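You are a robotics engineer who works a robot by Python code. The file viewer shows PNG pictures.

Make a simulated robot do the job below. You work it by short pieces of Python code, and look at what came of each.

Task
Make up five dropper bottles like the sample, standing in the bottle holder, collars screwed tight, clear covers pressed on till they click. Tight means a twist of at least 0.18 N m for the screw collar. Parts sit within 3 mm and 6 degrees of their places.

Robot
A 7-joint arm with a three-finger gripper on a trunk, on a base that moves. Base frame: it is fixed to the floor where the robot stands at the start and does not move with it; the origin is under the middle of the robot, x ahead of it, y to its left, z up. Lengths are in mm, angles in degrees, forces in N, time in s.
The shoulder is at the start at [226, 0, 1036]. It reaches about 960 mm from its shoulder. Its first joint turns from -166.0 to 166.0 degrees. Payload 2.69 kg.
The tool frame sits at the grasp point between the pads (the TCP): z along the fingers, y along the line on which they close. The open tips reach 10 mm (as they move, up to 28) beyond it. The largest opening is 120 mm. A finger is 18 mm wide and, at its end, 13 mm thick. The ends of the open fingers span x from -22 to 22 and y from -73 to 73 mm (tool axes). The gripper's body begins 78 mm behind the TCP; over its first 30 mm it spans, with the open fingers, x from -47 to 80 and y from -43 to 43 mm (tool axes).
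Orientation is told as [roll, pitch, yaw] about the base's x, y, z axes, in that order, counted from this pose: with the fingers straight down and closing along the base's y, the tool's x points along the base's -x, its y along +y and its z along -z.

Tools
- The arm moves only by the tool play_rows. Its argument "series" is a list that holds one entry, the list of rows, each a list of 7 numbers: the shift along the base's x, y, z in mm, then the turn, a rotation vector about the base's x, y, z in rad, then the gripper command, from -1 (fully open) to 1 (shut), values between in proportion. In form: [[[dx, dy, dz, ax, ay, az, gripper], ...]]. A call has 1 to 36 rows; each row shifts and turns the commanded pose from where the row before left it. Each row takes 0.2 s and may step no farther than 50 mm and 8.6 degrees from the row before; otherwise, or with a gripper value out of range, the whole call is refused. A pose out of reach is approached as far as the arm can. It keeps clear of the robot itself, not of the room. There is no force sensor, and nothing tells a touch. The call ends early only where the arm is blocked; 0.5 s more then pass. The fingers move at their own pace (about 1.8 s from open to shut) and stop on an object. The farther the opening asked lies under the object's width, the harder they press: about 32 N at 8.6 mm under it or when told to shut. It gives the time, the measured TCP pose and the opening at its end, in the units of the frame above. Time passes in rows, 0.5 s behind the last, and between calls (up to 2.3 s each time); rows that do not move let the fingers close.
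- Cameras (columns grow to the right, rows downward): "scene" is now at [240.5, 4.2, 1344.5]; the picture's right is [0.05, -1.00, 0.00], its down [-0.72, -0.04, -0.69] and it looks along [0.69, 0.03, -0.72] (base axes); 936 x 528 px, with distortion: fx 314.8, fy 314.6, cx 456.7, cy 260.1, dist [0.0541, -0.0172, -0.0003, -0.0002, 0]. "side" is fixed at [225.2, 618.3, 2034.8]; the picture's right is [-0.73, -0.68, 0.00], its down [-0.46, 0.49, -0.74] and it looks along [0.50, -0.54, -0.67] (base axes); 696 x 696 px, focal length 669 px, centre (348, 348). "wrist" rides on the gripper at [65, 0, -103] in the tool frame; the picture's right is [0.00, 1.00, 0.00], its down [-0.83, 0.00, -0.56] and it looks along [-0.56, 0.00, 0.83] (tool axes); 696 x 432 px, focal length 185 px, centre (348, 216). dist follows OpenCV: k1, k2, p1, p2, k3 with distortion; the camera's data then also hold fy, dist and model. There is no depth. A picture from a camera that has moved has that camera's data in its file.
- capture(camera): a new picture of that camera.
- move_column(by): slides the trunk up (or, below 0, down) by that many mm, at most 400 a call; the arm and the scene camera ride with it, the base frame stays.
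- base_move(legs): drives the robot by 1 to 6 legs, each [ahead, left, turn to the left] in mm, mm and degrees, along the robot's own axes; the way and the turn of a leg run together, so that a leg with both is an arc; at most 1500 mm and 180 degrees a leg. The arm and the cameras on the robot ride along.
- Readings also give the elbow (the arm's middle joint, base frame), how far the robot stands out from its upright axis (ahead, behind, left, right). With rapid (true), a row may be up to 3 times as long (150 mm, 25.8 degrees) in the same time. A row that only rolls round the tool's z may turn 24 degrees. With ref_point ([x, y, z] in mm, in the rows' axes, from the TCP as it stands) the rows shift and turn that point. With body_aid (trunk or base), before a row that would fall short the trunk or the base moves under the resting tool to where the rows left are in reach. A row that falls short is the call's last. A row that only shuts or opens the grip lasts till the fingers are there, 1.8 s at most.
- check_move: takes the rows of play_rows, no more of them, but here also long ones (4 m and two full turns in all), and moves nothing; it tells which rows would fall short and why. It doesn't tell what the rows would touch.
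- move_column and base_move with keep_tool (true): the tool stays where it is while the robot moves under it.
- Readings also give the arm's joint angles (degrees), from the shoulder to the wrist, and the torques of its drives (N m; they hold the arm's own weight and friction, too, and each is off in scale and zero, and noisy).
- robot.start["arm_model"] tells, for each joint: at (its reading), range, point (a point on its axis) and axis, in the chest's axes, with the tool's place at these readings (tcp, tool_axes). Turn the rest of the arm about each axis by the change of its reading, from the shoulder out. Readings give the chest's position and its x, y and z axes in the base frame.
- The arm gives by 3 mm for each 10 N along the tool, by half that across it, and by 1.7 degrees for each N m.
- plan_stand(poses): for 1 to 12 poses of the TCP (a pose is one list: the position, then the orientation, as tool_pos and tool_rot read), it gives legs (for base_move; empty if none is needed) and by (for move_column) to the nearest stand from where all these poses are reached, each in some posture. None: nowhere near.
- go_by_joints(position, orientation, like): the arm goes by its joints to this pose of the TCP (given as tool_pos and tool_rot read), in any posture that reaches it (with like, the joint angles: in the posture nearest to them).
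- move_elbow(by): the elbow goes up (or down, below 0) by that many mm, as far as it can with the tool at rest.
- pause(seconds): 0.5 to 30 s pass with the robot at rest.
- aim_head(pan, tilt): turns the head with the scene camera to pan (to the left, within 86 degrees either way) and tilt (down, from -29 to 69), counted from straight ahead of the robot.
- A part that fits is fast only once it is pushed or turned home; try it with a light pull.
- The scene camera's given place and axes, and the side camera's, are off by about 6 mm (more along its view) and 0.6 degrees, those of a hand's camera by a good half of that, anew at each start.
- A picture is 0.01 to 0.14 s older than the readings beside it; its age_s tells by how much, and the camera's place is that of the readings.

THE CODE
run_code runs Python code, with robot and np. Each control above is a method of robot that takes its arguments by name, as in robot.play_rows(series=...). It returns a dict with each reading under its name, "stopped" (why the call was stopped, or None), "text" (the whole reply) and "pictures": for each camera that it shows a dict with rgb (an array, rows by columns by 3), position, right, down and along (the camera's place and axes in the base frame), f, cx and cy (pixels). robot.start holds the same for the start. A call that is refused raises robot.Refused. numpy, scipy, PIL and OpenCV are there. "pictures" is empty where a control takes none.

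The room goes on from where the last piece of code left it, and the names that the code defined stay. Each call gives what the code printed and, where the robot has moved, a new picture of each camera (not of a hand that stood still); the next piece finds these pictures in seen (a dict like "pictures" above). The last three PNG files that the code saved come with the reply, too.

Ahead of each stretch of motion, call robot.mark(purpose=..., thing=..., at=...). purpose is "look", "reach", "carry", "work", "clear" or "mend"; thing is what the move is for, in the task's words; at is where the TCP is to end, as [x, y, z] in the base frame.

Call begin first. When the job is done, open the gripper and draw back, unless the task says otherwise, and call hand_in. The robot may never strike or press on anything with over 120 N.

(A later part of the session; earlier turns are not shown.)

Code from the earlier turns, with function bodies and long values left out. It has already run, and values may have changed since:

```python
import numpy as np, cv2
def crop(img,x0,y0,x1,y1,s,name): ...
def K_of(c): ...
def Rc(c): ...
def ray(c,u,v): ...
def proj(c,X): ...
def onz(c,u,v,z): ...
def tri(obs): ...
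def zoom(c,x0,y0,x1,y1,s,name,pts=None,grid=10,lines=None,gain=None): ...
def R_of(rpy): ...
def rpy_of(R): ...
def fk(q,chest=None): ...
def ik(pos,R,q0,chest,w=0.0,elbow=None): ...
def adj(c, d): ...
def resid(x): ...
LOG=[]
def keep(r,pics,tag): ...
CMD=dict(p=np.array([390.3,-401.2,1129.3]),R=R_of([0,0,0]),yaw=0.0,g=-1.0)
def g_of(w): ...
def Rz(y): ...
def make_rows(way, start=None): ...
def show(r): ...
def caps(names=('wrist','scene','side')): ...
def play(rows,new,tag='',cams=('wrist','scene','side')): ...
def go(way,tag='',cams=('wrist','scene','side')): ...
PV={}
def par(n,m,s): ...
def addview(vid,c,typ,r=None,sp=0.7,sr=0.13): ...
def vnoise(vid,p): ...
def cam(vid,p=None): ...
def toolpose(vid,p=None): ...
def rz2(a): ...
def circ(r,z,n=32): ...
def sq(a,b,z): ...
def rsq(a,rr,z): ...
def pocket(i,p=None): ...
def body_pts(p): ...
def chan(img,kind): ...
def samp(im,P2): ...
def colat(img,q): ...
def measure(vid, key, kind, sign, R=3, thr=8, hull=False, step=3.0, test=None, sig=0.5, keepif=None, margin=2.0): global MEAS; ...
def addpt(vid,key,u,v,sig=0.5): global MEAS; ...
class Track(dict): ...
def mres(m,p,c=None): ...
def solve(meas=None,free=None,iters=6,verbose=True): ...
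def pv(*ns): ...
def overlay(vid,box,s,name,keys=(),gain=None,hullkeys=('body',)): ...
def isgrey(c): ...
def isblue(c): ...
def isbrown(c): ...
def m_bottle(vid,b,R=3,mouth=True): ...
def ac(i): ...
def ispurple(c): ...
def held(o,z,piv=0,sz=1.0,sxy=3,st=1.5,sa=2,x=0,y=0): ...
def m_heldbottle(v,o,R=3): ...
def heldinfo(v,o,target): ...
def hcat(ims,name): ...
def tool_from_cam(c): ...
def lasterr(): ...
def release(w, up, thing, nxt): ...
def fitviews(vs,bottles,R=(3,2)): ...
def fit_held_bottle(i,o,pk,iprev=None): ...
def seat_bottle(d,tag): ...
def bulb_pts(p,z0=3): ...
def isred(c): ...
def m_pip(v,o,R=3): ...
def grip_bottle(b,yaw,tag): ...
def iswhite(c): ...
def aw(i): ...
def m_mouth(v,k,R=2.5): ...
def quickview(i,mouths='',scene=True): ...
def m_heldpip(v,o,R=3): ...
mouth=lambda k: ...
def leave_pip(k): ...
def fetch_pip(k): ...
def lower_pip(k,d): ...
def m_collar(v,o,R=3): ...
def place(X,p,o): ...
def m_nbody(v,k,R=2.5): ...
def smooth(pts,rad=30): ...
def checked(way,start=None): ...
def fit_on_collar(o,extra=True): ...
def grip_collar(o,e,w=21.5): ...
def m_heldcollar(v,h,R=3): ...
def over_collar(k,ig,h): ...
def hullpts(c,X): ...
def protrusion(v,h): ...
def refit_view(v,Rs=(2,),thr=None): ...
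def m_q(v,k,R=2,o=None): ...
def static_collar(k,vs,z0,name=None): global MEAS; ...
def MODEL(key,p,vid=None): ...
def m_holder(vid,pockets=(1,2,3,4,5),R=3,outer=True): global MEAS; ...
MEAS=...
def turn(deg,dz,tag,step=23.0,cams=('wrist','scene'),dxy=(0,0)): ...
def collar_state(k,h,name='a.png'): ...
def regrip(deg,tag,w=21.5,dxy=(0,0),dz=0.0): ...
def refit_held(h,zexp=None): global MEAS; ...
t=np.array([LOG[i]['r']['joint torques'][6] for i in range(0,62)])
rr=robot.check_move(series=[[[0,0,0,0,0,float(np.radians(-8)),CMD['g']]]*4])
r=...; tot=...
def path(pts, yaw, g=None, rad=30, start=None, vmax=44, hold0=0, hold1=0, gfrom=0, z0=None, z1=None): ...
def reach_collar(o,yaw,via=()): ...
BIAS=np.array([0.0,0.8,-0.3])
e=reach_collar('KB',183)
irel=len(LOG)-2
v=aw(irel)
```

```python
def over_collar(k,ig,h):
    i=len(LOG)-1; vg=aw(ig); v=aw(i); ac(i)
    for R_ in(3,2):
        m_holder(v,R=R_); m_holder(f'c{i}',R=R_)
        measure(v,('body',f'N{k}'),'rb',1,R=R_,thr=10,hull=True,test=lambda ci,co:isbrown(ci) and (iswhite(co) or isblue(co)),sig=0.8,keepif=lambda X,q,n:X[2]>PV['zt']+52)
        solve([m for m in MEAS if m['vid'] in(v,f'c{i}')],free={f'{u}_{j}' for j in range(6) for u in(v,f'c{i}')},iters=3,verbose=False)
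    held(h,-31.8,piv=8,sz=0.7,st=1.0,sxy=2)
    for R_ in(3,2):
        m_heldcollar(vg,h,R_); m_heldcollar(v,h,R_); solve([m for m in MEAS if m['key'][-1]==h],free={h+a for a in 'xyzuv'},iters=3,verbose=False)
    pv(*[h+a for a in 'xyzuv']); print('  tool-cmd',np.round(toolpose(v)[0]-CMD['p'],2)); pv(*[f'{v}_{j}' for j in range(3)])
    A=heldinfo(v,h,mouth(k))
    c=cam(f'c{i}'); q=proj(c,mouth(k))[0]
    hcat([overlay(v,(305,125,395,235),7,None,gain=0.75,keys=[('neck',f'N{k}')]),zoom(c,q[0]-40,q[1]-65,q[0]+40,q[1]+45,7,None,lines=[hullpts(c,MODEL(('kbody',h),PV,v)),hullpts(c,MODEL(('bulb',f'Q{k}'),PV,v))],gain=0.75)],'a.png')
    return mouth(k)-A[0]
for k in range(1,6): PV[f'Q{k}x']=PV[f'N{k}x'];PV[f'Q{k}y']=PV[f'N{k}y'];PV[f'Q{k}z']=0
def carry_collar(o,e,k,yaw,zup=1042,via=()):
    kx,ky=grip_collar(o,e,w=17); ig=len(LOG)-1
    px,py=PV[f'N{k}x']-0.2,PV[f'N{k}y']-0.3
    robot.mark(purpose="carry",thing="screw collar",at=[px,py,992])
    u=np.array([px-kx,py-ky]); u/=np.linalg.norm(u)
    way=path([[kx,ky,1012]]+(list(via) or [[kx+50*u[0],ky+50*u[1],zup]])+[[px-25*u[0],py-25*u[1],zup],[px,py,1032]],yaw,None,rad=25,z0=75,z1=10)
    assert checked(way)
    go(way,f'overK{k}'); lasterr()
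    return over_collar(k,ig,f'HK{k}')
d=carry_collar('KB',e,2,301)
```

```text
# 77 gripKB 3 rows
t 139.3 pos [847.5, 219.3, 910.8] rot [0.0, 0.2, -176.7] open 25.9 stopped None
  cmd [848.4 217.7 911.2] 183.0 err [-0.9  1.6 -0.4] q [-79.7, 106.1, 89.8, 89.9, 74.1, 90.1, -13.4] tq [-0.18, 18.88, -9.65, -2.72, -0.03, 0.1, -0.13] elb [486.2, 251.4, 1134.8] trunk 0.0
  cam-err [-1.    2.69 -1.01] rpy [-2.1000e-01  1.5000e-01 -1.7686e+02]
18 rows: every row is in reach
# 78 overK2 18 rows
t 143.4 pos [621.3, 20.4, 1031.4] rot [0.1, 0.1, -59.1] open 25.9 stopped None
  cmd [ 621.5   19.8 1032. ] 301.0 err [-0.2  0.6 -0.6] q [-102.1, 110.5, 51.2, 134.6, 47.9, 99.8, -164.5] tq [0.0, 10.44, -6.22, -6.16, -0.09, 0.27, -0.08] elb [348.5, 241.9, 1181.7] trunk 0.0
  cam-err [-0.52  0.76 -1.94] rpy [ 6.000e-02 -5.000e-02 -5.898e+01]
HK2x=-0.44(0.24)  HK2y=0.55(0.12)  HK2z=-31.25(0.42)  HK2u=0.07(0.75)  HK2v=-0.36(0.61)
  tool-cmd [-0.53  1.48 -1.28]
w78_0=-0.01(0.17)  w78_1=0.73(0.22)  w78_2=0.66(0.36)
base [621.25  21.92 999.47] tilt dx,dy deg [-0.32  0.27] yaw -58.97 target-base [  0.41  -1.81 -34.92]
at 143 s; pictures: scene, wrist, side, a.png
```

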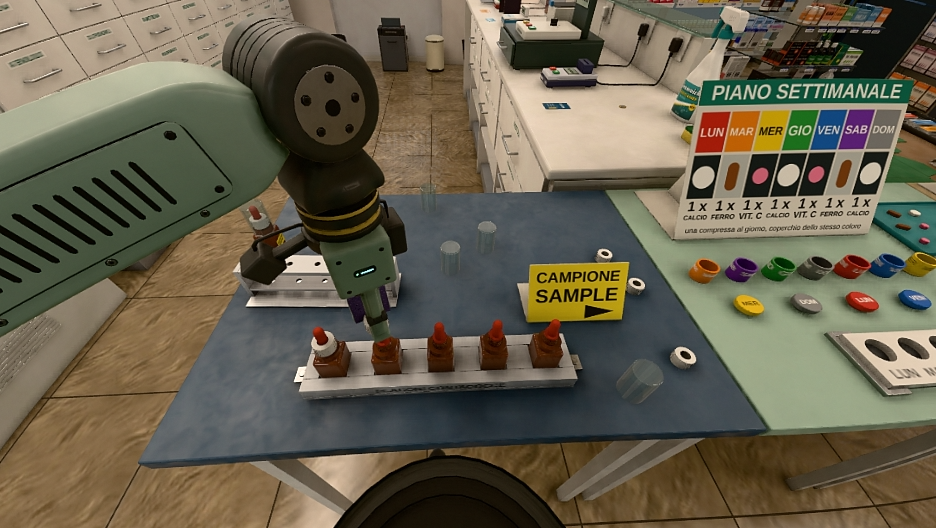

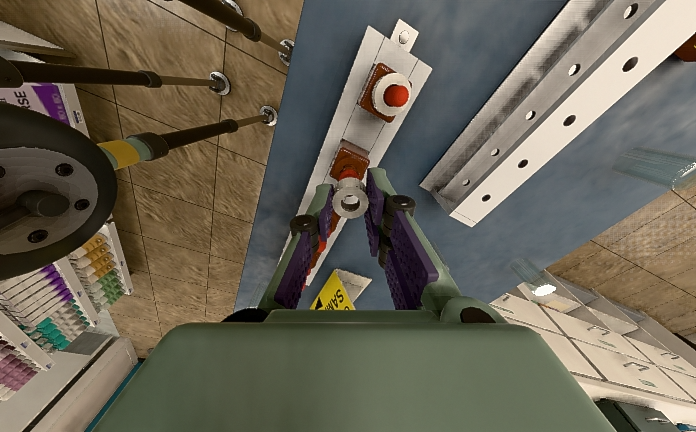

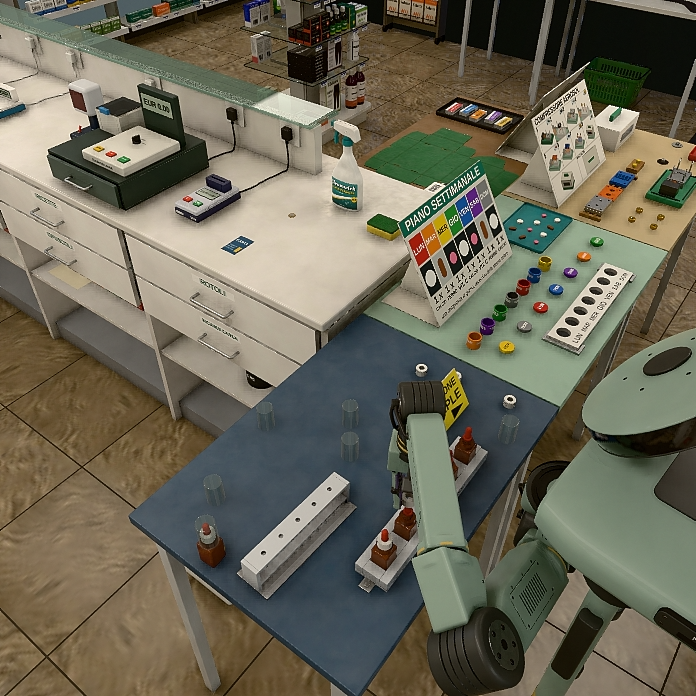

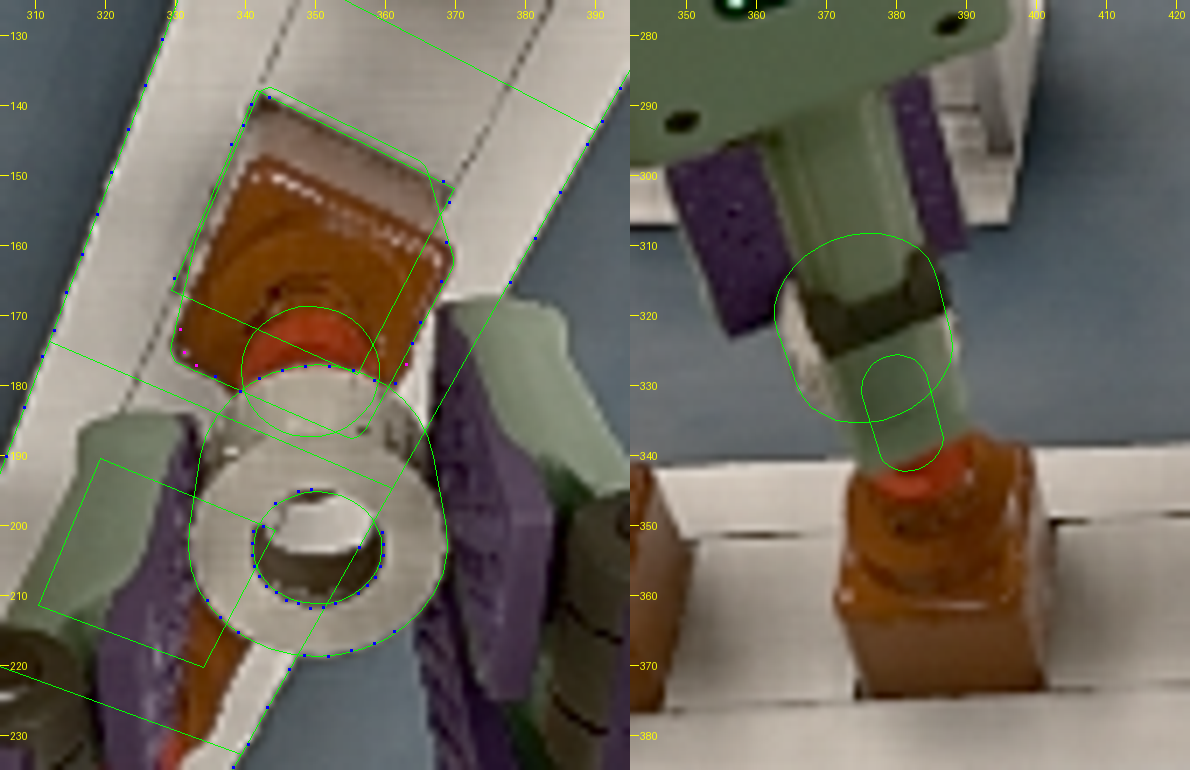

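```python
def set_collar(k,d):
    x,y,z=CMD['p']+[d[0],d[1],0]; zc=z+d[2]-1.75-1.5
    go([([x,y,z-10],None,None,1),([x,y,z-28],None,None,1),([x,y,zc],None,None,1)],f'onK{k}',cams=('wrist',)); lasterr()
    return collar_state(k,f'HK{k}','b.png')
def stroke_ok(deg):
    n=int(np.ceil(deg/8.4)); rows=[[0,0,0,0,0,float(np.radians(-deg/12)),CMD['g']]]*12
    t=robot.check_move(series=[rows])['text']; print('  stroke',deg,t); return 'every row is in reach' in t
af,pr=set_collar(2,[0.35,-1.65,-34.92])
assert 8<af<11.3
robot.mark(purpose="work",thing="screw collar",at=list(CMD['p']-[0,0,8]))
assert stroke_ok(336)
r=turn(336,-2.0,'turnK2a'); af2,pr2=collar_state(2,'HK2')
```

```text
# 79 onK2 3 rows
t 144.3 pos [622.0, 20.0, 994.8] rot [0.1, 0.1, -59.1] open 25.9 stopped None
  cmd [621.8  18.2 993.8] 301.0 err [0.2 1.8 1. ] q [-102.3, 108.9, 55.9, 138.9, 52.1, 96.0, -165.3] tq [-0.05, 10.87, -5.3, -4.56, -0.07, -0.07, -0.16] elb [349.8, 249.5, 1170.5] trunk 0.0
  cam-err [-0.23  0.37 -0.9 ] rpy [ 7.000e-02 -3.000e-02 -5.913e+01]
  tool-cmd [-0.29  1.33 -0.05] sd z 0.31
  collar above final 9.88 xy off [0.18 0.02]
   w79 collar bottom below mouth 4.33 -> above final 7.37 n 10 res 0.36
  stroke 336 every row is in reach
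# 80 turnK2a 15 rows
t 147.9 pos [621.4, 19.3, 991.6] rot [0.3, 0.3, -34.9] open 25.9 stopped None
  cmd [621.8  18.2 991.8] -35.0 err [-0.4  1.1 -0.2] q [-94.9, 99.1, 53.6, 139.2, 55.6, 105.6, 162.9] tq [-0.59, 11.59, -6.45, -4.43, -0.04, -0.08, -0.09] elb [387.1, 271.0, 1111.4] trunk 0.0
  cam-err [-0.46 -0.2  -0.01] rpy [  0.22   0.25 -34.92]
  tool-cmd [-0.15  0.55 -0.4 ] sd z 0.25
  collar above final 7.54 xy off [-0.04 -0.51]
   w80 collar bottom below mouth 7.74 -> above final 3.96 n 10 res 0.73
at 148 s; pictures: scene, wrist, side, b.png, a.png
```

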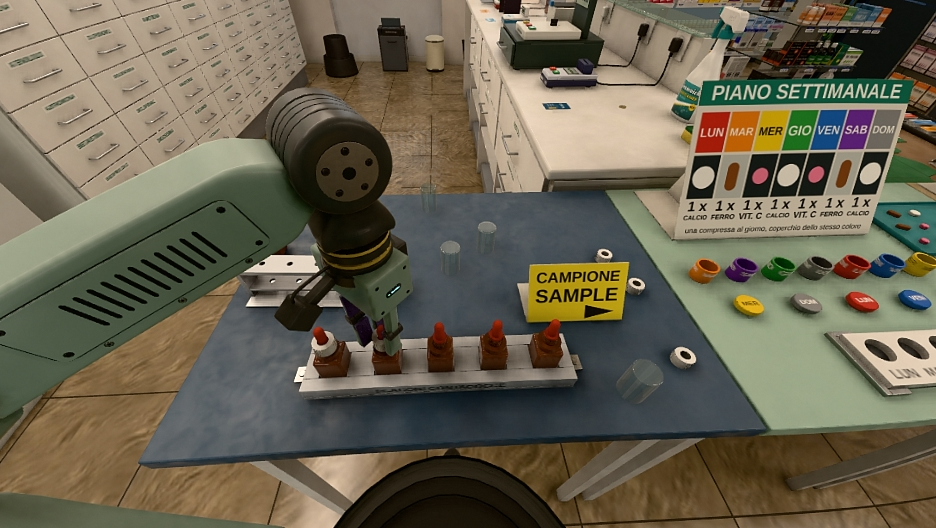

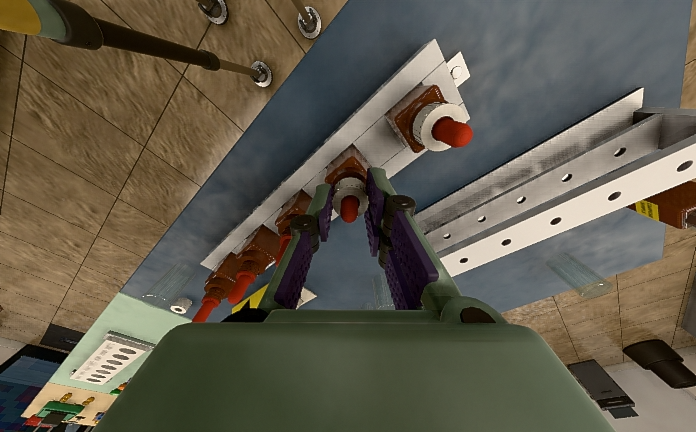

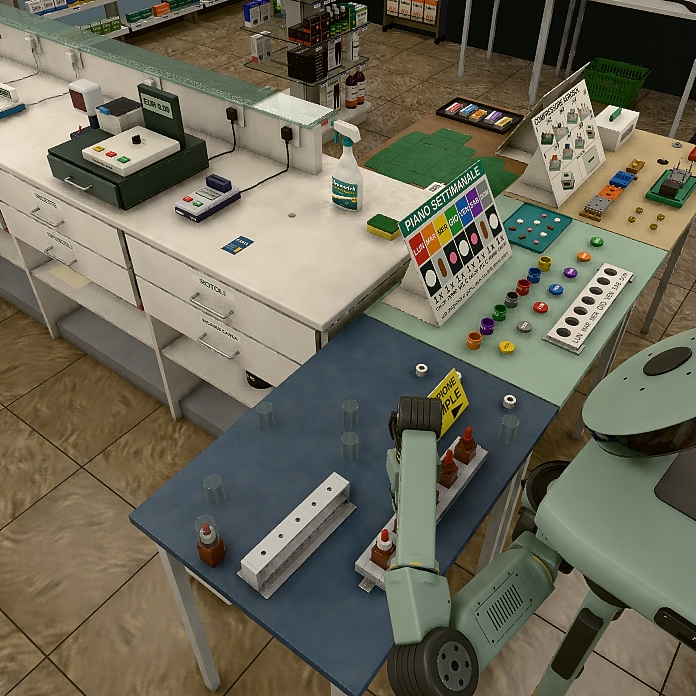

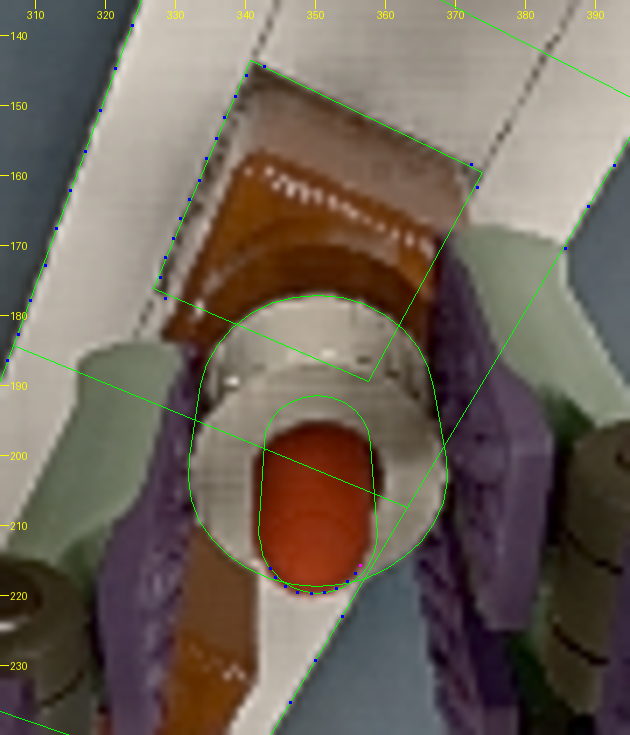

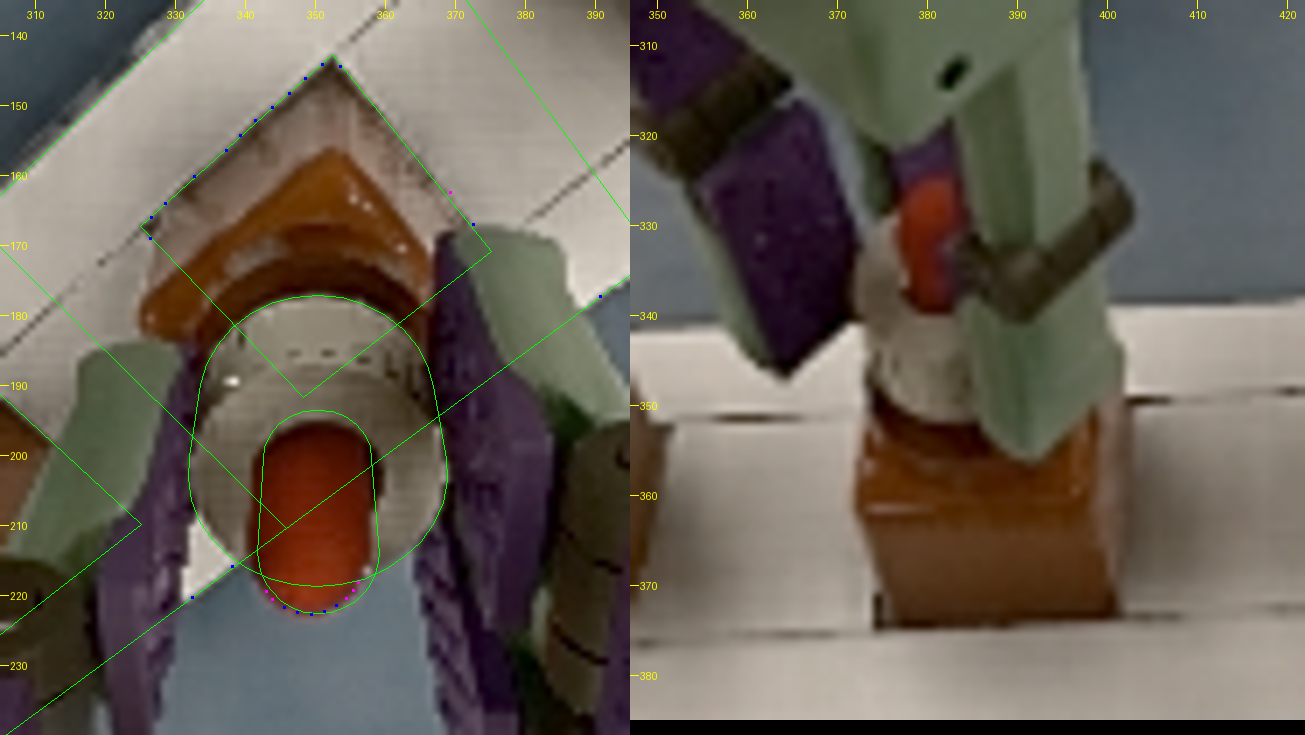

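```python
def twist(r): return r['joint torques'][6]+0.153
def finish_collar(k,S=336,dxy=(0,0),dz0=-0.7,first=240):
    h=f'HK{k}'
    r=regrip(S,f'regripK{k}a',w=17,dxy=dxy,dz=dz0); assert r['stopped'] is None and 23<r['opening']<29
    r=turn(S,-3.3,f'turnK{k}b',cams=('wrist',)); assert r['stopped'] is None
    print('   twist',round(twist(r),2)); assert twist(r)<0.25
    r=regrip(S,f'regripK{k}b',w=17); assert r['stopped'] is None and 23<r['opening']<29
    refit_held(h,-31.0)
    r=turn(first,-3.5*first/360,f'turnK{k}c',cams=('wrist',)); tot=first; print('   twist',round(twist(r),2),'at',2*S+tot)
    while twist(r)<0.33 and tot<S-1 and r['stopped'] is None:
        s_=min(32,S-tot); r=turn(s_,-0.25,f'turnK{k}d',cams=('wrist',)); tot+=s_; print('   twist',round(twist(r),2),'at',2*S+tot)
    collar_state(k,h); return r
print(np.round(pocket(2),1),CMD['p'])
r=finish_collar(2,336,dxy=(0.2,0.9))
```

```text
[621.8  20.3 904.1] [621.8083176   18.16039931 991.83      ]
# 81 regripK2a 17 rows
t 152.6 pos [622.7, 19.1, 990.2] rot [0.3, 0.0, -58.7] open 25.9 stopped None
  cmd [622.   19.1 991.1] 301.0 err [ 0.7  0.  -0.9] q [-103.9, 111.0, 57.1, 139.4, 51.9, 93.3, -164.0] tq [-0.47, 10.41, -6.21, -5.69, 0.05, 0.19, -0.12] elb [339.1, 242.0, 1182.4] trunk 0.0
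  cam-err [ 0.59 -0.16 -0.23] rpy [  0.27  -0.08 -58.66]
# 82 turnK2b 15 rows
t 156.2 pos [621.1, 19.2, 989.0] rot [0.2, 0.0, -34.9] open 25.9 stopped None
  cmd [622.   19.1 987.8] -35.0 err [-0.9  0.1  1.2] q [-95.6, 99.0, 54.0, 139.5, 56.0, 105.0, 163.6] tq [-0.5, 12.01, -6.58, -4.97, 0.13, 0.15, -0.15] elb [384.4, 266.7, 1110.6] trunk 0.0
  cam-err [-0.85  0.73  0.36] rpy [ 2.600e-01  1.000e-02 -3.491e+01]
   twist 0.0
# 83 regripK2b 17 rows
t 160.7 pos [622.1, 20.0, 986.9] rot [0.1, 0.0, -58.6] open 25.9 stopped None
  cmd [622.   19.1 987.8] 301.0 err [ 0.1  0.9 -0.9] q [-103.8, 110.7, 57.4, 139.6, 52.2, 93.2, -164.3] tq [0.29, 10.21, -6.18, -6.15, 0.06, 0.13, -0.09] elb [339.8, 243.9, 1180.0] trunk 0.0
  cam-err [ 0.39 -1.12 -0.22] rpy [ 1.400e-01 -1.000e-02 -5.859e+01]
HK2x=-1.54(0.30)  HK2y=0.05(0.15)  HK2z=-30.94(0.62)
# 84 turnK2c 11 rows
t 163.4 pos [622.0, 19.5, 985.1] rot [0.1, -0.2, 61.7] open 25.9 stopped None
  cmd [622.   19.1 985.5] 61.0 err [-0.   0.4 -0.4] q [-99.7, 104.9, 56.3, 139.7, 54.6, 98.8, 71.1] tq [0.43, 10.86, -6.15, -4.8, -0.15, -0.51, 0.0] elb [360.4, 256.3, 1146.7] trunk 0.0
  cam-err [0.46 1.32 0.25] rpy [ 0.12 -0.13 61.77]
   twist 0.15 at 912
# 85 turnK2d 2 rows
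t 164.2 pos [621.8, 19.4, 985.2] rot [-0.2, -0.1, 29.4] open 25.9 stopped None
  cmd [622.   19.1 985.2] 29.0 err [-0.2  0.3 -0. ] q [-99.3, 103.6, 56.4, 139.9, 55.1, 99.4, 102.9] tq [-0.12, 11.52, -6.47, -4.74, 0.09, 0.18, 0.02] elb [363.0, 263.4, 1142.9] trunk 0.0
  cam-err [ 1.18 -0.21 -0.66] rpy [-0.39 -0.07 29.38]
   twist 0.17 at 944
# 86 turnK2d 2 rows
t 164.9 pos [621.6, 19.4, 985.3] rot [-0.2, 0.1, -2.1] open 25.9 stopped None
  cmd [622.   19.1 985. ] -3.0 err [-0.4  0.3  0.3] q [-98.8, 103.0, 56.3, 139.9, 55.2, 100.1, 134.0] tq [0.48, 11.45, -6.04, -5.12, 0.07, 0.08, 0.22] elb [366.1, 261.7, 1136.3] trunk 0.0
  cam-err [0.11 0.65 0.56] rpy [-0.16  0.13 -2.12]
   twist 0.37 at 976
  tool-cmd [-0.12  0.93  0.44] sd z 0.2
  collar above final 1.86 xy off [-1.38 -0.11]
   w86 collar bottom below mouth 13.39 -> above final -1.69 n 13 res 0.33
at 165 s; pictures: scene, wrist, side, a.png
```

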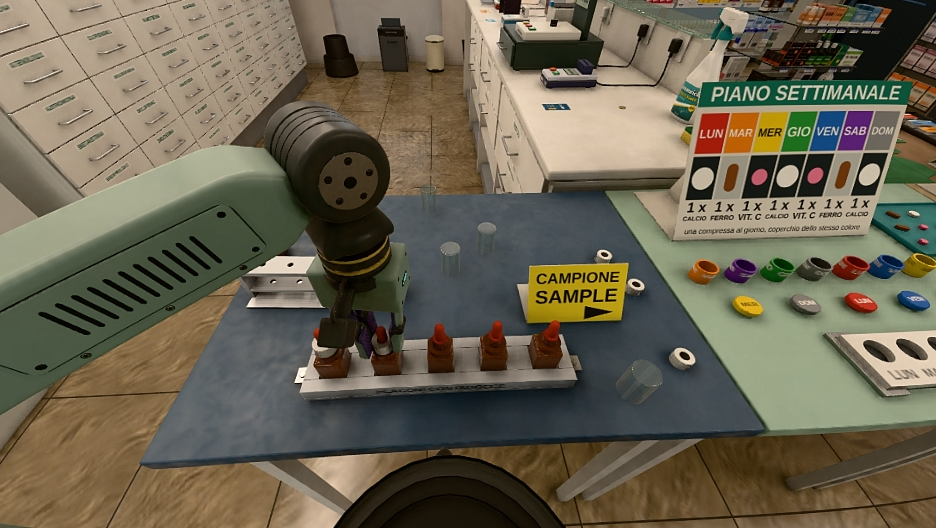

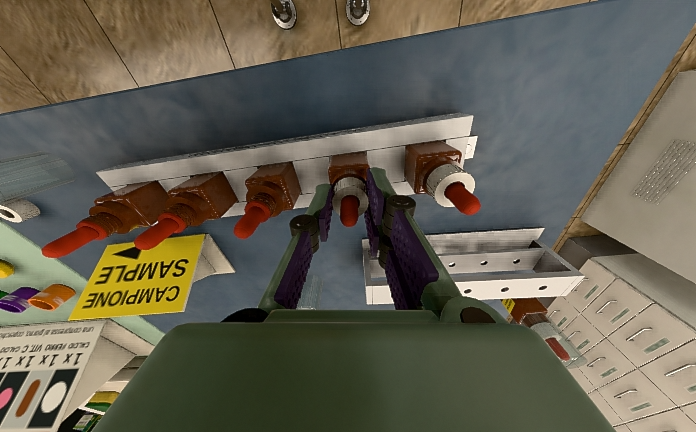

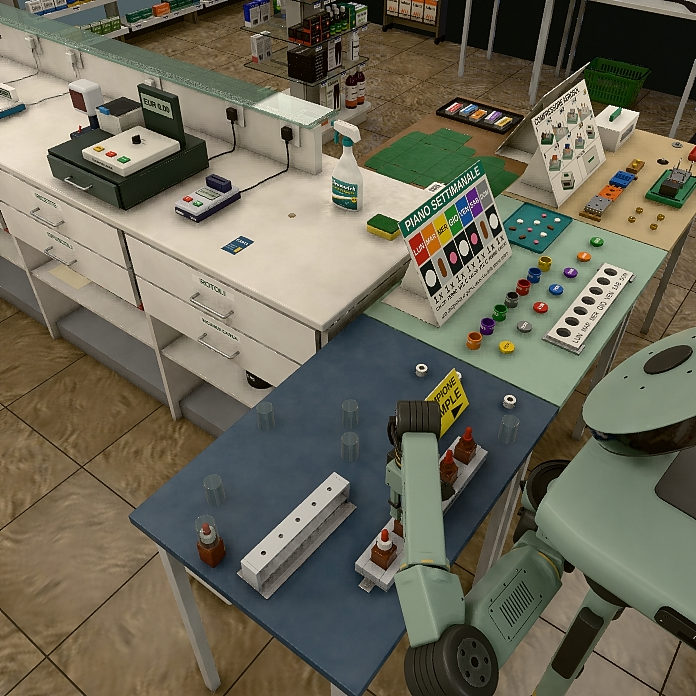

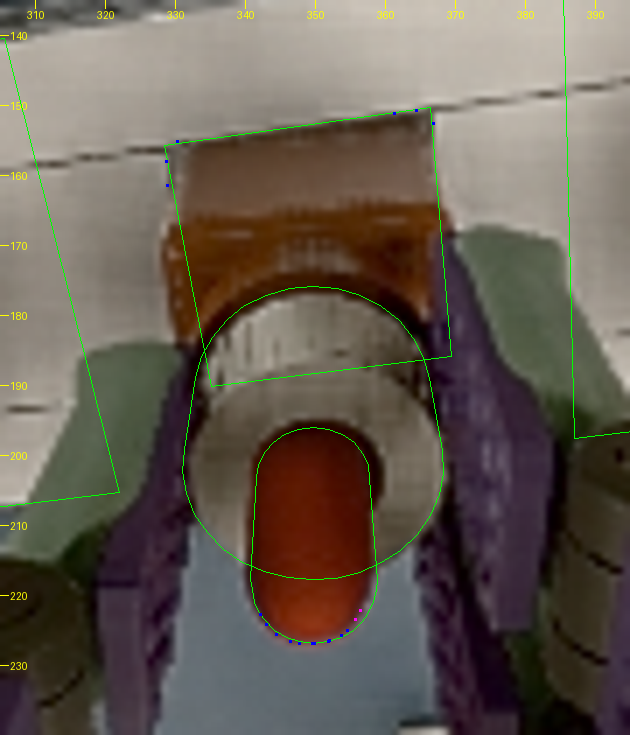

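```python
r=turn(12,0,'turnK2e',cams=('wrist',)); print('twist',round(twist(r),2))
cs=cam('s0');cc=cam('c4')
print(tri([(cs,398.5,222),(cc,702,80)]),tri([(cs,438.5,326),(cc,674,239)]),onz(cc,634,192,879))
```

```text
# 87 turnK2e 1 rows
t 165.5 pos [621.8, 19.7, 985.3] rot [-0.3, 0.3, -14.0] open 25.9 stopped None
  cmd [622.   19.1 985. ] -15.0 err [-0.2  0.6  0.3] q [-96.6, 100.1, 55.4, 139.7, 56.0, 103.3, 143.7] tq [0.59, 11.99, -6.27, -4.98, 0.16, -0.01, 0.29] elb [378.4, 265.0, 1120.4] trunk 0.0
  cam-err [1.15 0.76 1.14] rpy [ -0.17   0.15 -13.94]
twist 0.44
(array([1097.03346675, -504.6222865 , 1144.63568841]), [array([-0.6,  0.7]), array([ 1.4, -0.7])]) (array([ 959.33594933, -531.05722591,  874.53896478]), [array([-0.,  0.]), array([-0., -0.])]) [1132.6558633  -501.83471978  879.        ]
at 165 s; pictures: scene, wrist, side
```

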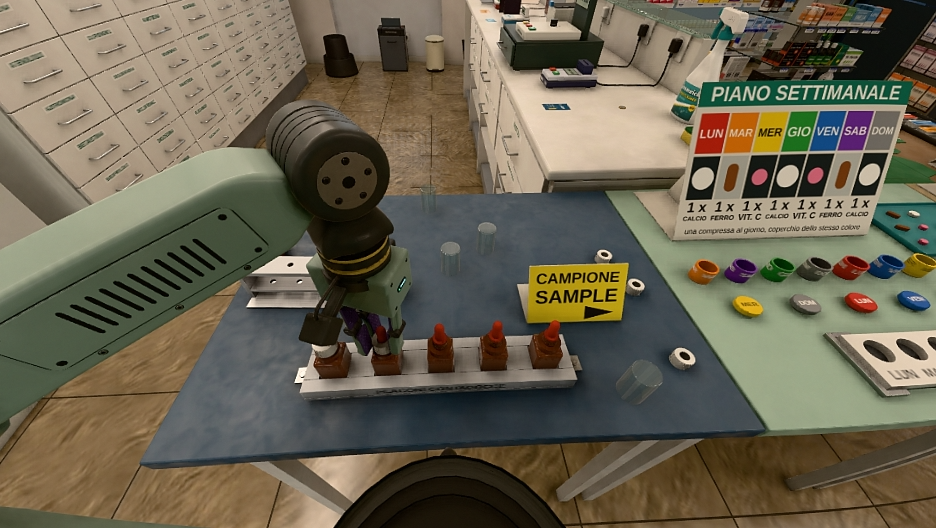

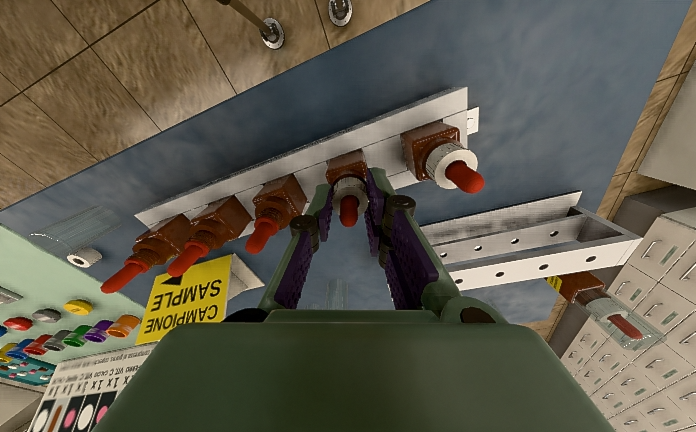

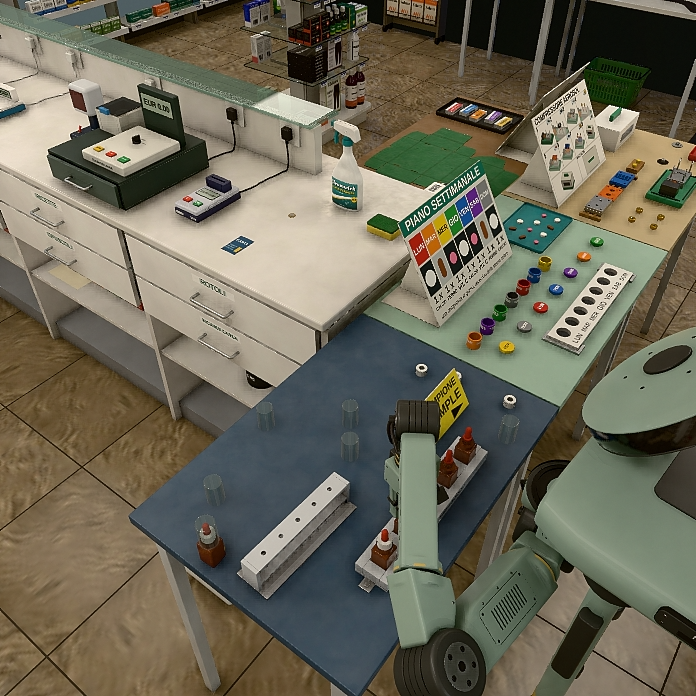

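```python
BIAS=np.array([-0.3,1.0,-0.5])
e=reach_collar('KC',130)
```

```text
# 88 relKC 3 rows
t 167.1 pos [621.2, 19.2, 1031.8] rot [-0.2, 0.2, -15.0] open 44.0 stopped None
  cmd [ 622.    19.1 1030. ] -15.0 err [-0.8  0.1  1.8] q [-95.9, 103.7, 49.5, 134.5, 50.2, 106.4, 145.3] tq [-0.02, 11.27, -6.17, -4.6, 0.08, 0.05, -0.1] elb [381.1, 258.8, 1142.5] trunk 0.0
  cam-err [0.22 0.63 0.28] rpy [ -0.08   0.02 -14.96]
20 rows: every row is in reach
# 89 aboveKC 20 rows
t 171.5 pos [881.7, -357.1, 938.2] rot [-0.2, -0.1, 130.5] open 44.0 stopped None
  cmd [ 881.6 -359.6  938. ] 130.0 err [0.1 2.5 0.2] q [-14.7, 109.4, 90.7, 84.8, 70.7, 91.2, -20.5] tq [-1.06, 20.08, -9.7, -3.06, -0.07, 0.03, -0.19] elb [730.2, -33.2, 1156.8] trunk 0.0
  cam-err [0.36 1.09 0.56] rpy [-1.100e-01 -6.000e-02  1.303e+02]
  tool-cmd [0.72 2.33 0.35]
at 171 s; pictures: scene, wrist, side, a.png
```

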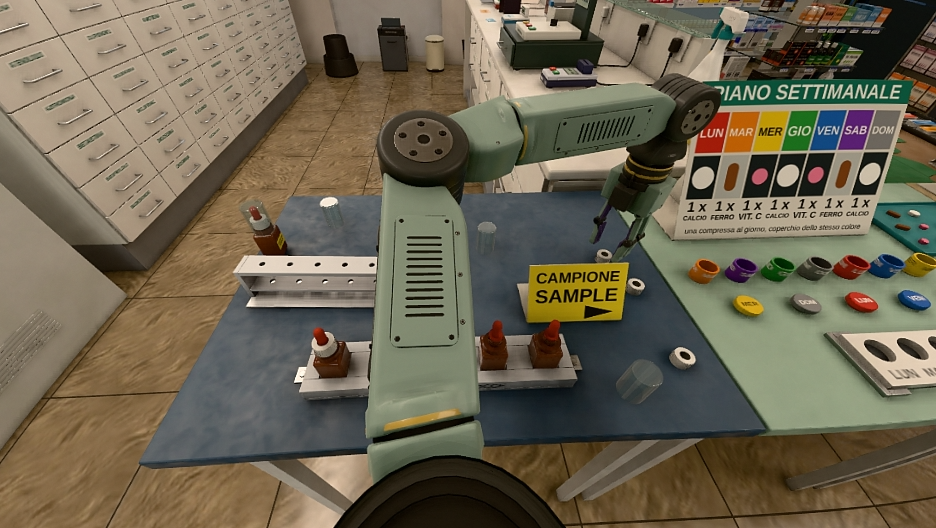

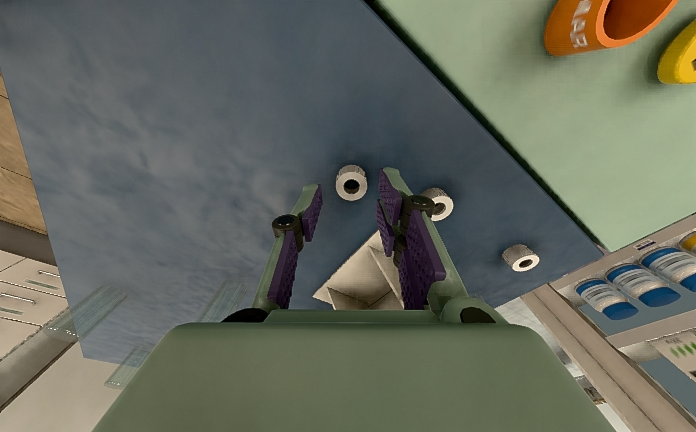

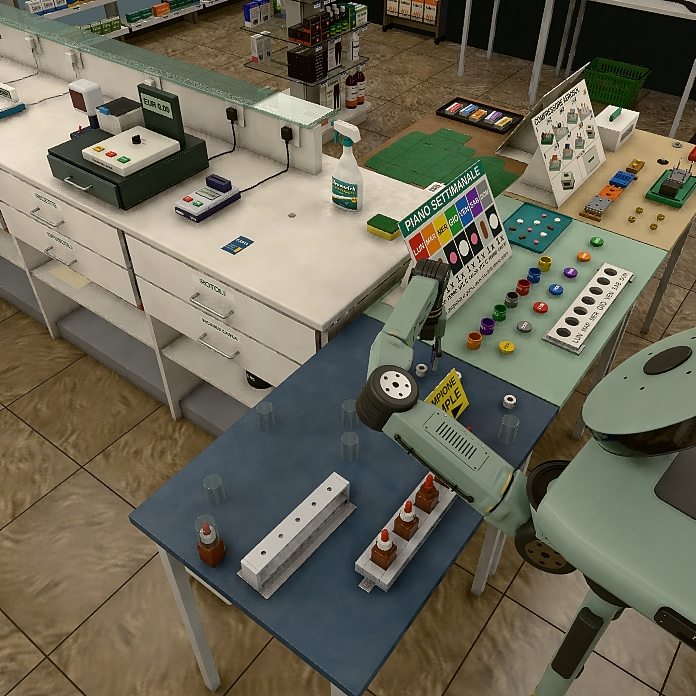

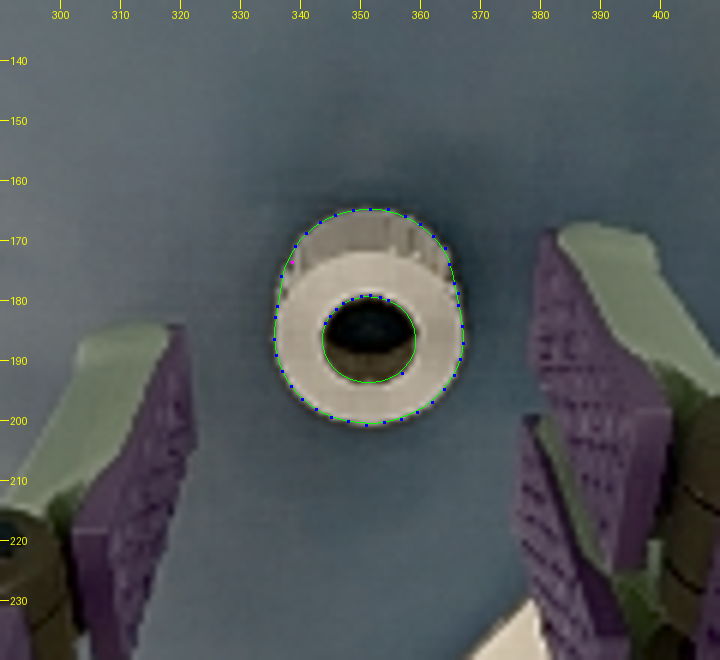

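```python
d=carry_collar('KC',e,3,285)
```

```text
# 90 gripKC 3 rows
t 173.2 pos [880.4, -359.8, 911.6] rot [-0.3, -0.1, 130.5] open 26.0 stopped None
  cmd [ 880.6 -360.9  910.5] 130.0 err [-0.2  1.1  1.1] q [-14.7, 107.6, 92.4, 86.5, 72.4, 88.9, -21.5] tq [-0.39, 19.41, -9.59, -3.18, -0.03, 0.14, -0.19] elb [734.4, -31.0, 1147.1] trunk 0.0
  cam-err [ 0.4   0.43 -0.7 ] rpy [-1.900e-01 -5.000e-02  1.304e+02]
22 rows: every row is in reach
# 91 overK3 22 rows
t 178.1 pos [631.2, -54.0, 1032.3] rot [0.1, -0.4, -74.7] open 26.0 stopped None
  cmd [ 629.8  -53.8 1032. ] 285.0 err [ 1.4 -0.2  0.3] q [-87.1, 111.2, 49.7, 136.1, 46.1, 98.8, -165.8] tq [0.1, 10.74, -5.31, -6.28, 0.07, 0.27, -0.1] elb [433.2, 242.9, 1186.5] trunk 0.0
  cam-err [ 0.07  0.94 -0.43] rpy [  0.14  -0.24 -74.55]
HK3x=-1.37(0.26)  HK3y=0.65(0.12)  HK3z=-31.59(0.44)  HK3u=0.10(0.77)  HK3v=-0.31(0.58)
  tool-cmd [ 0.45  0.81 -0.01]
w91_0=0.38(0.17)  w91_1=-0.13(0.25)  w91_2=0.41(0.31)
base [ 630.65  -51.69 1000.39] tilt dx,dy deg [-0.38  0.47] yaw -74.57 target-base [ -0.64  -1.85 -35.84]
at 178 s; pictures: scene, wrist, side, a.png
```

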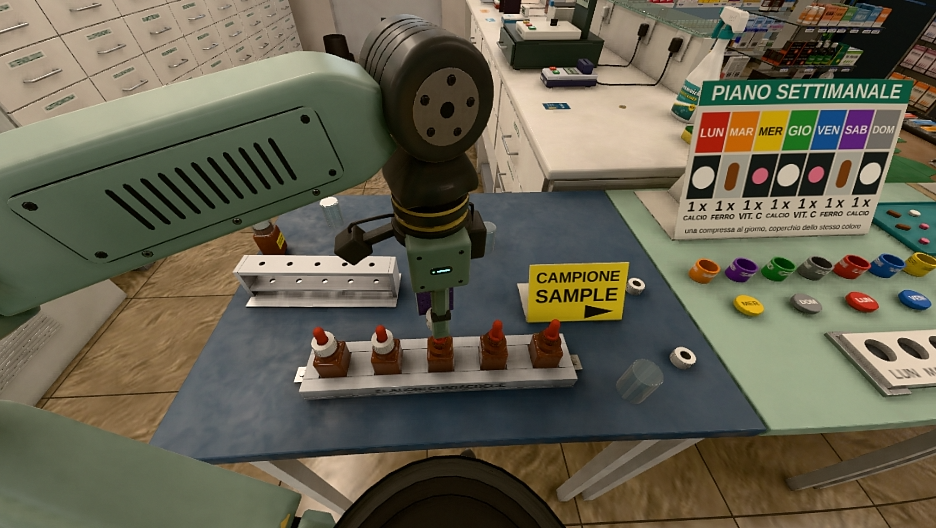

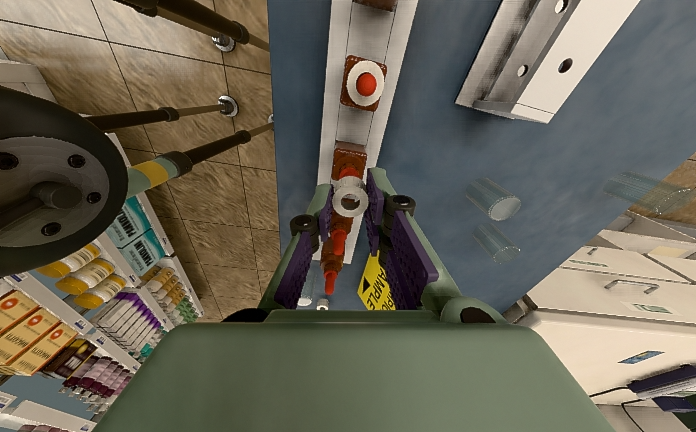

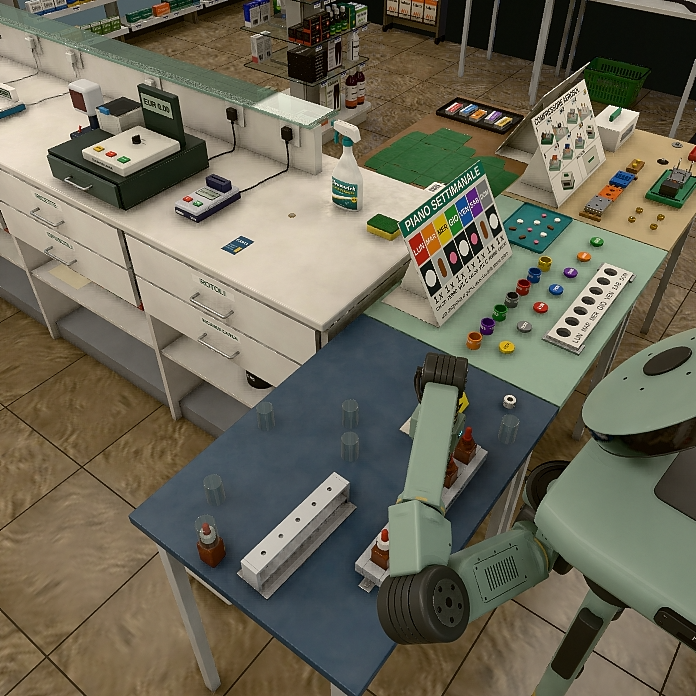

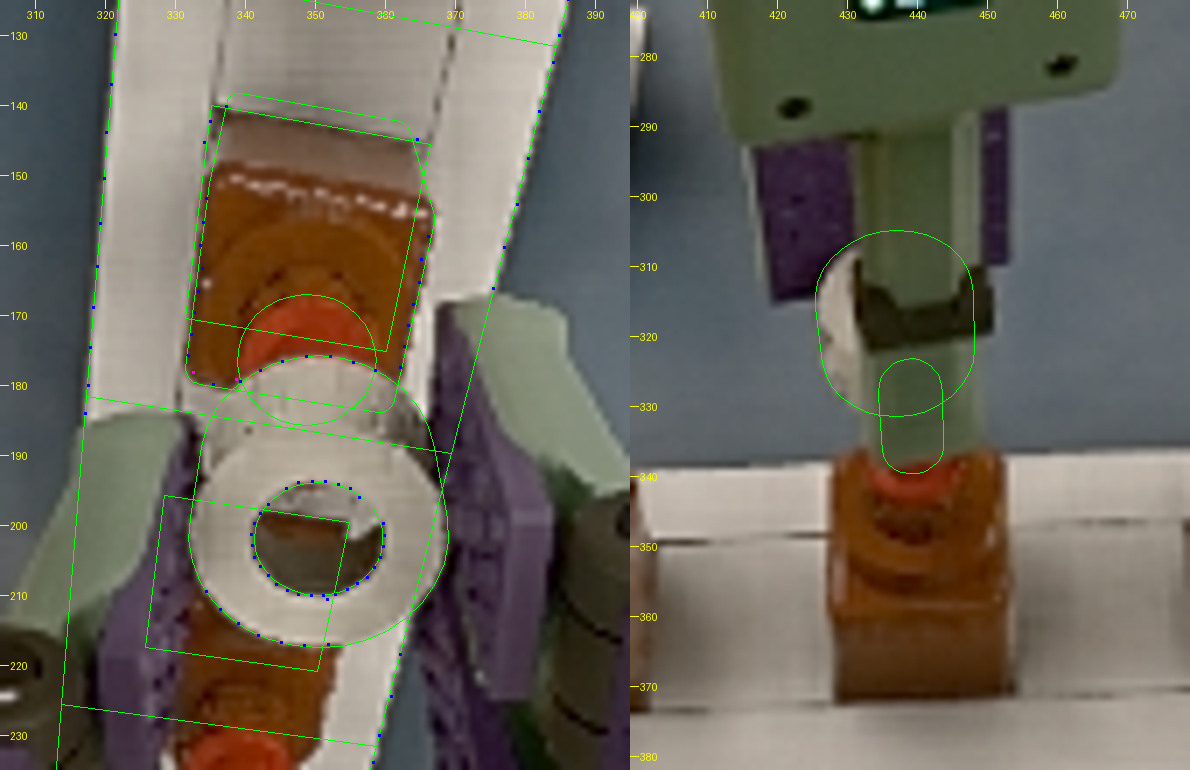

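```python
def turn(deg,dz,tag,step=23.0,cams=('wrist','scene'),off=(0,0)):
    n=int(np.ceil(abs(deg)/step)); g=CMD['g']; o=np.array([off[0],off[1],0.]); rows=[]; y=CMD['yaw']; tot=np.zeros(3)
    for k in range(n):
        s_=-(rz2(y-deg*(k+1)/n)-rz2(y-deg*k/n))@o+[0,0,dz/n]; tot+=s_
        rows.append([float(s_[0]),float(s_[1]),float(s_[2]),0,0,float(np.radians(-deg/n)),g])
    r=robot.play_rows(series=[rows],rapid=True) if (dz or any(off)) else robot.play_rows(series=[rows])
    CMD['p']=CMD['p']+tot; CMD['yaw']-=deg; CMD['R']=Rz(CMD['yaw'])
    pics,_=caps(cams); i=keep(r,pics,tag); print('#',i,tag,n,'rows'); show(r); lasterr(); return r
def first_stroke(k,d,S=336):
    af,pr=set_collar(k,d)
    assert 8<af<11.3
    robot.mark(purpose="work",thing="screw collar",at=list(CMD['p']-[0,0,8]))
    assert stroke_ok(S)
    h=f'HK{k}'; r=turn(S,-2.3,f'turnK{k}a',off=(0.7*PV[h+'x'],0.7*PV[h+'y'])); af2,pr2=collar_state(k,h); return pr-pr2
print(first_stroke(3,[-0.6,-1.7,-35.84]))
print(np.round(pocket(3),1),CMD['p'])
```

```text
# 92 onK3 3 rows
t 179.1 pos [628.0, -55.8, 999.3] rot [0.4, 0.0, -74.7] open 26.0 stopped None
  cmd [629.2 -55.5 992.9] 285.0 err [-1.2 -0.3  6.4] q [-87.4, 110.0, 53.9, 140.5, 49.9, 94.9, -166.8] tq [0.04, 10.04, -3.06, -3.42, -0.15, -0.04, -0.19] elb [434.6, 243.5, 1178.9] trunk 0.0
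  cam-err [-0.72 -0.33  4.64] rpy [ 3.700e-01 -4.000e-02 -7.463e+01]
  tool-cmd [-0.41 -0.31  4.47] sd z 0.3
  collar above final 13.15 xy off [-0.71 -0.83]
   w92 collar bottom below mouth -0.08 -> above final 11.78 n 10 res 0.59
Traceback (most recent call last):
  File "code66", line 16, in <module>
    print(first_stroke(3,[-0.6,-1.7,-35.84]))
          ~~~~~~~~~~~~^^^^^^^^^^^^^^^^^^^^^^
  File "code66", line 12, in first_stroke
    assert 8<af<11.3
           ^^^^^^^^^
AssertionError
at 179 s; pictures: scene, wrist, side, b.png
```

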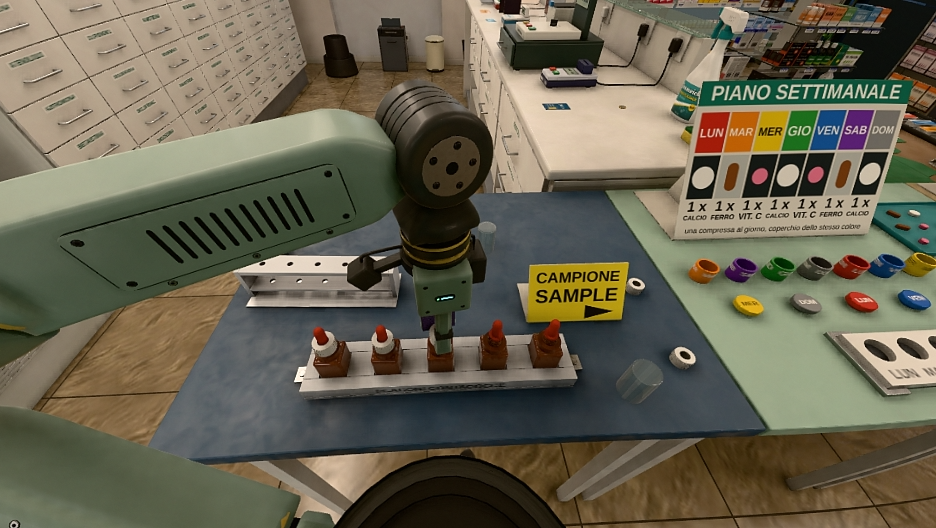

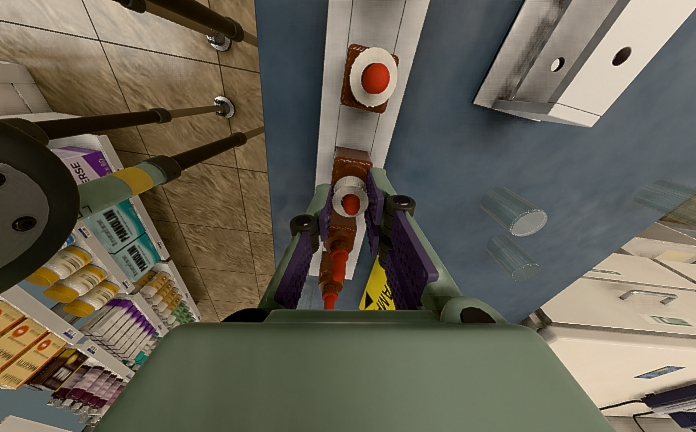

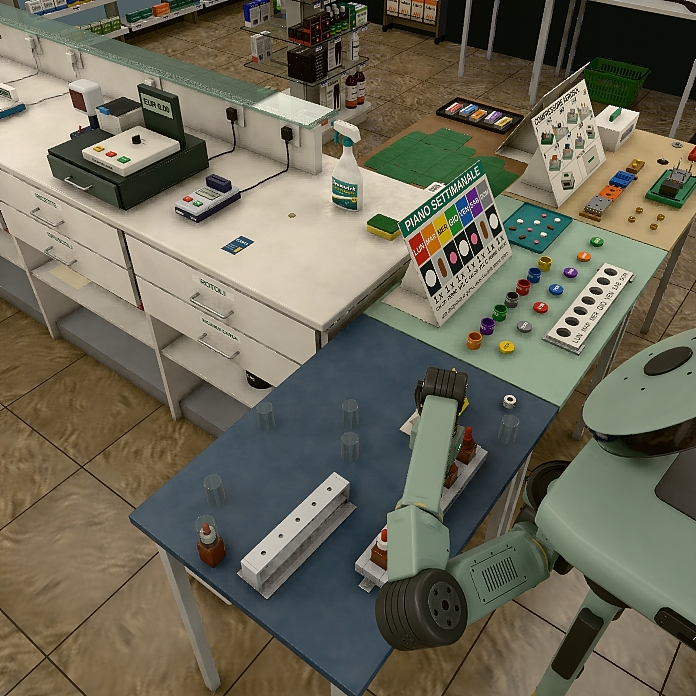

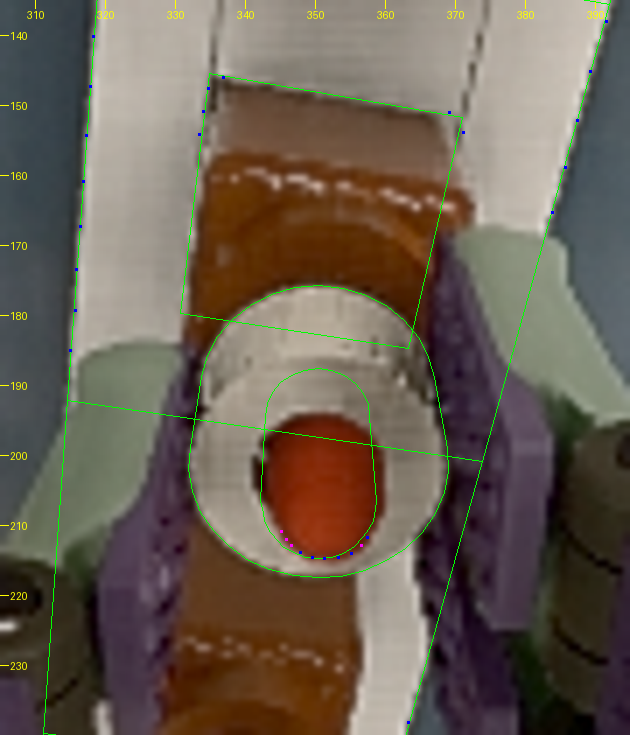

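```python
x,y,z=CMD['p']
robot.mark(purpose="mend",thing="screw collar",at=[x+0.9,y+0.8,993.2])
go([([x,y,z+5.5],None,None,1),([x+0.9,y+0.8,z+5.5],None,None,1),([x+0.9,y+0.8,z+0.3],None,None,2)],'onK3b',cams=('wrist',)); lasterr()
af,pr=collar_state(3,'HK3','b.png')
```

```text
# 93 onK3b 4 rows
t 180.3 pos [629.5, -54.6, 995.4] rot [0.0, -0.2, -74.6] open 26.0 stopped None
  cmd [630.1 -54.7 993.2] 285.0 err [-0.6  0.1  2.2] q [-87.0, 109.2, 54.6, 140.6, 50.5, 95.1, -166.9] tq [-0.14, 10.63, -5.2, -5.23, 0.15, -0.01, -0.18] elb [435.4, 246.2, 1179.4] trunk 0.0
  cam-err [-0.71 -1.52  0.82] rpy [-7.000e-02 -2.900e-01 -7.476e+01]
  tool-cmd [-0.06 -0.39  1.01] sd z 0.3
  collar above final 9.97 xy off [ 0.34 -0.28]
   w93 collar bottom below mouth 4.66 -> above final 7.04 n 10 res 0.33
at 180 s; pictures: scene, wrist, side, b.png
```

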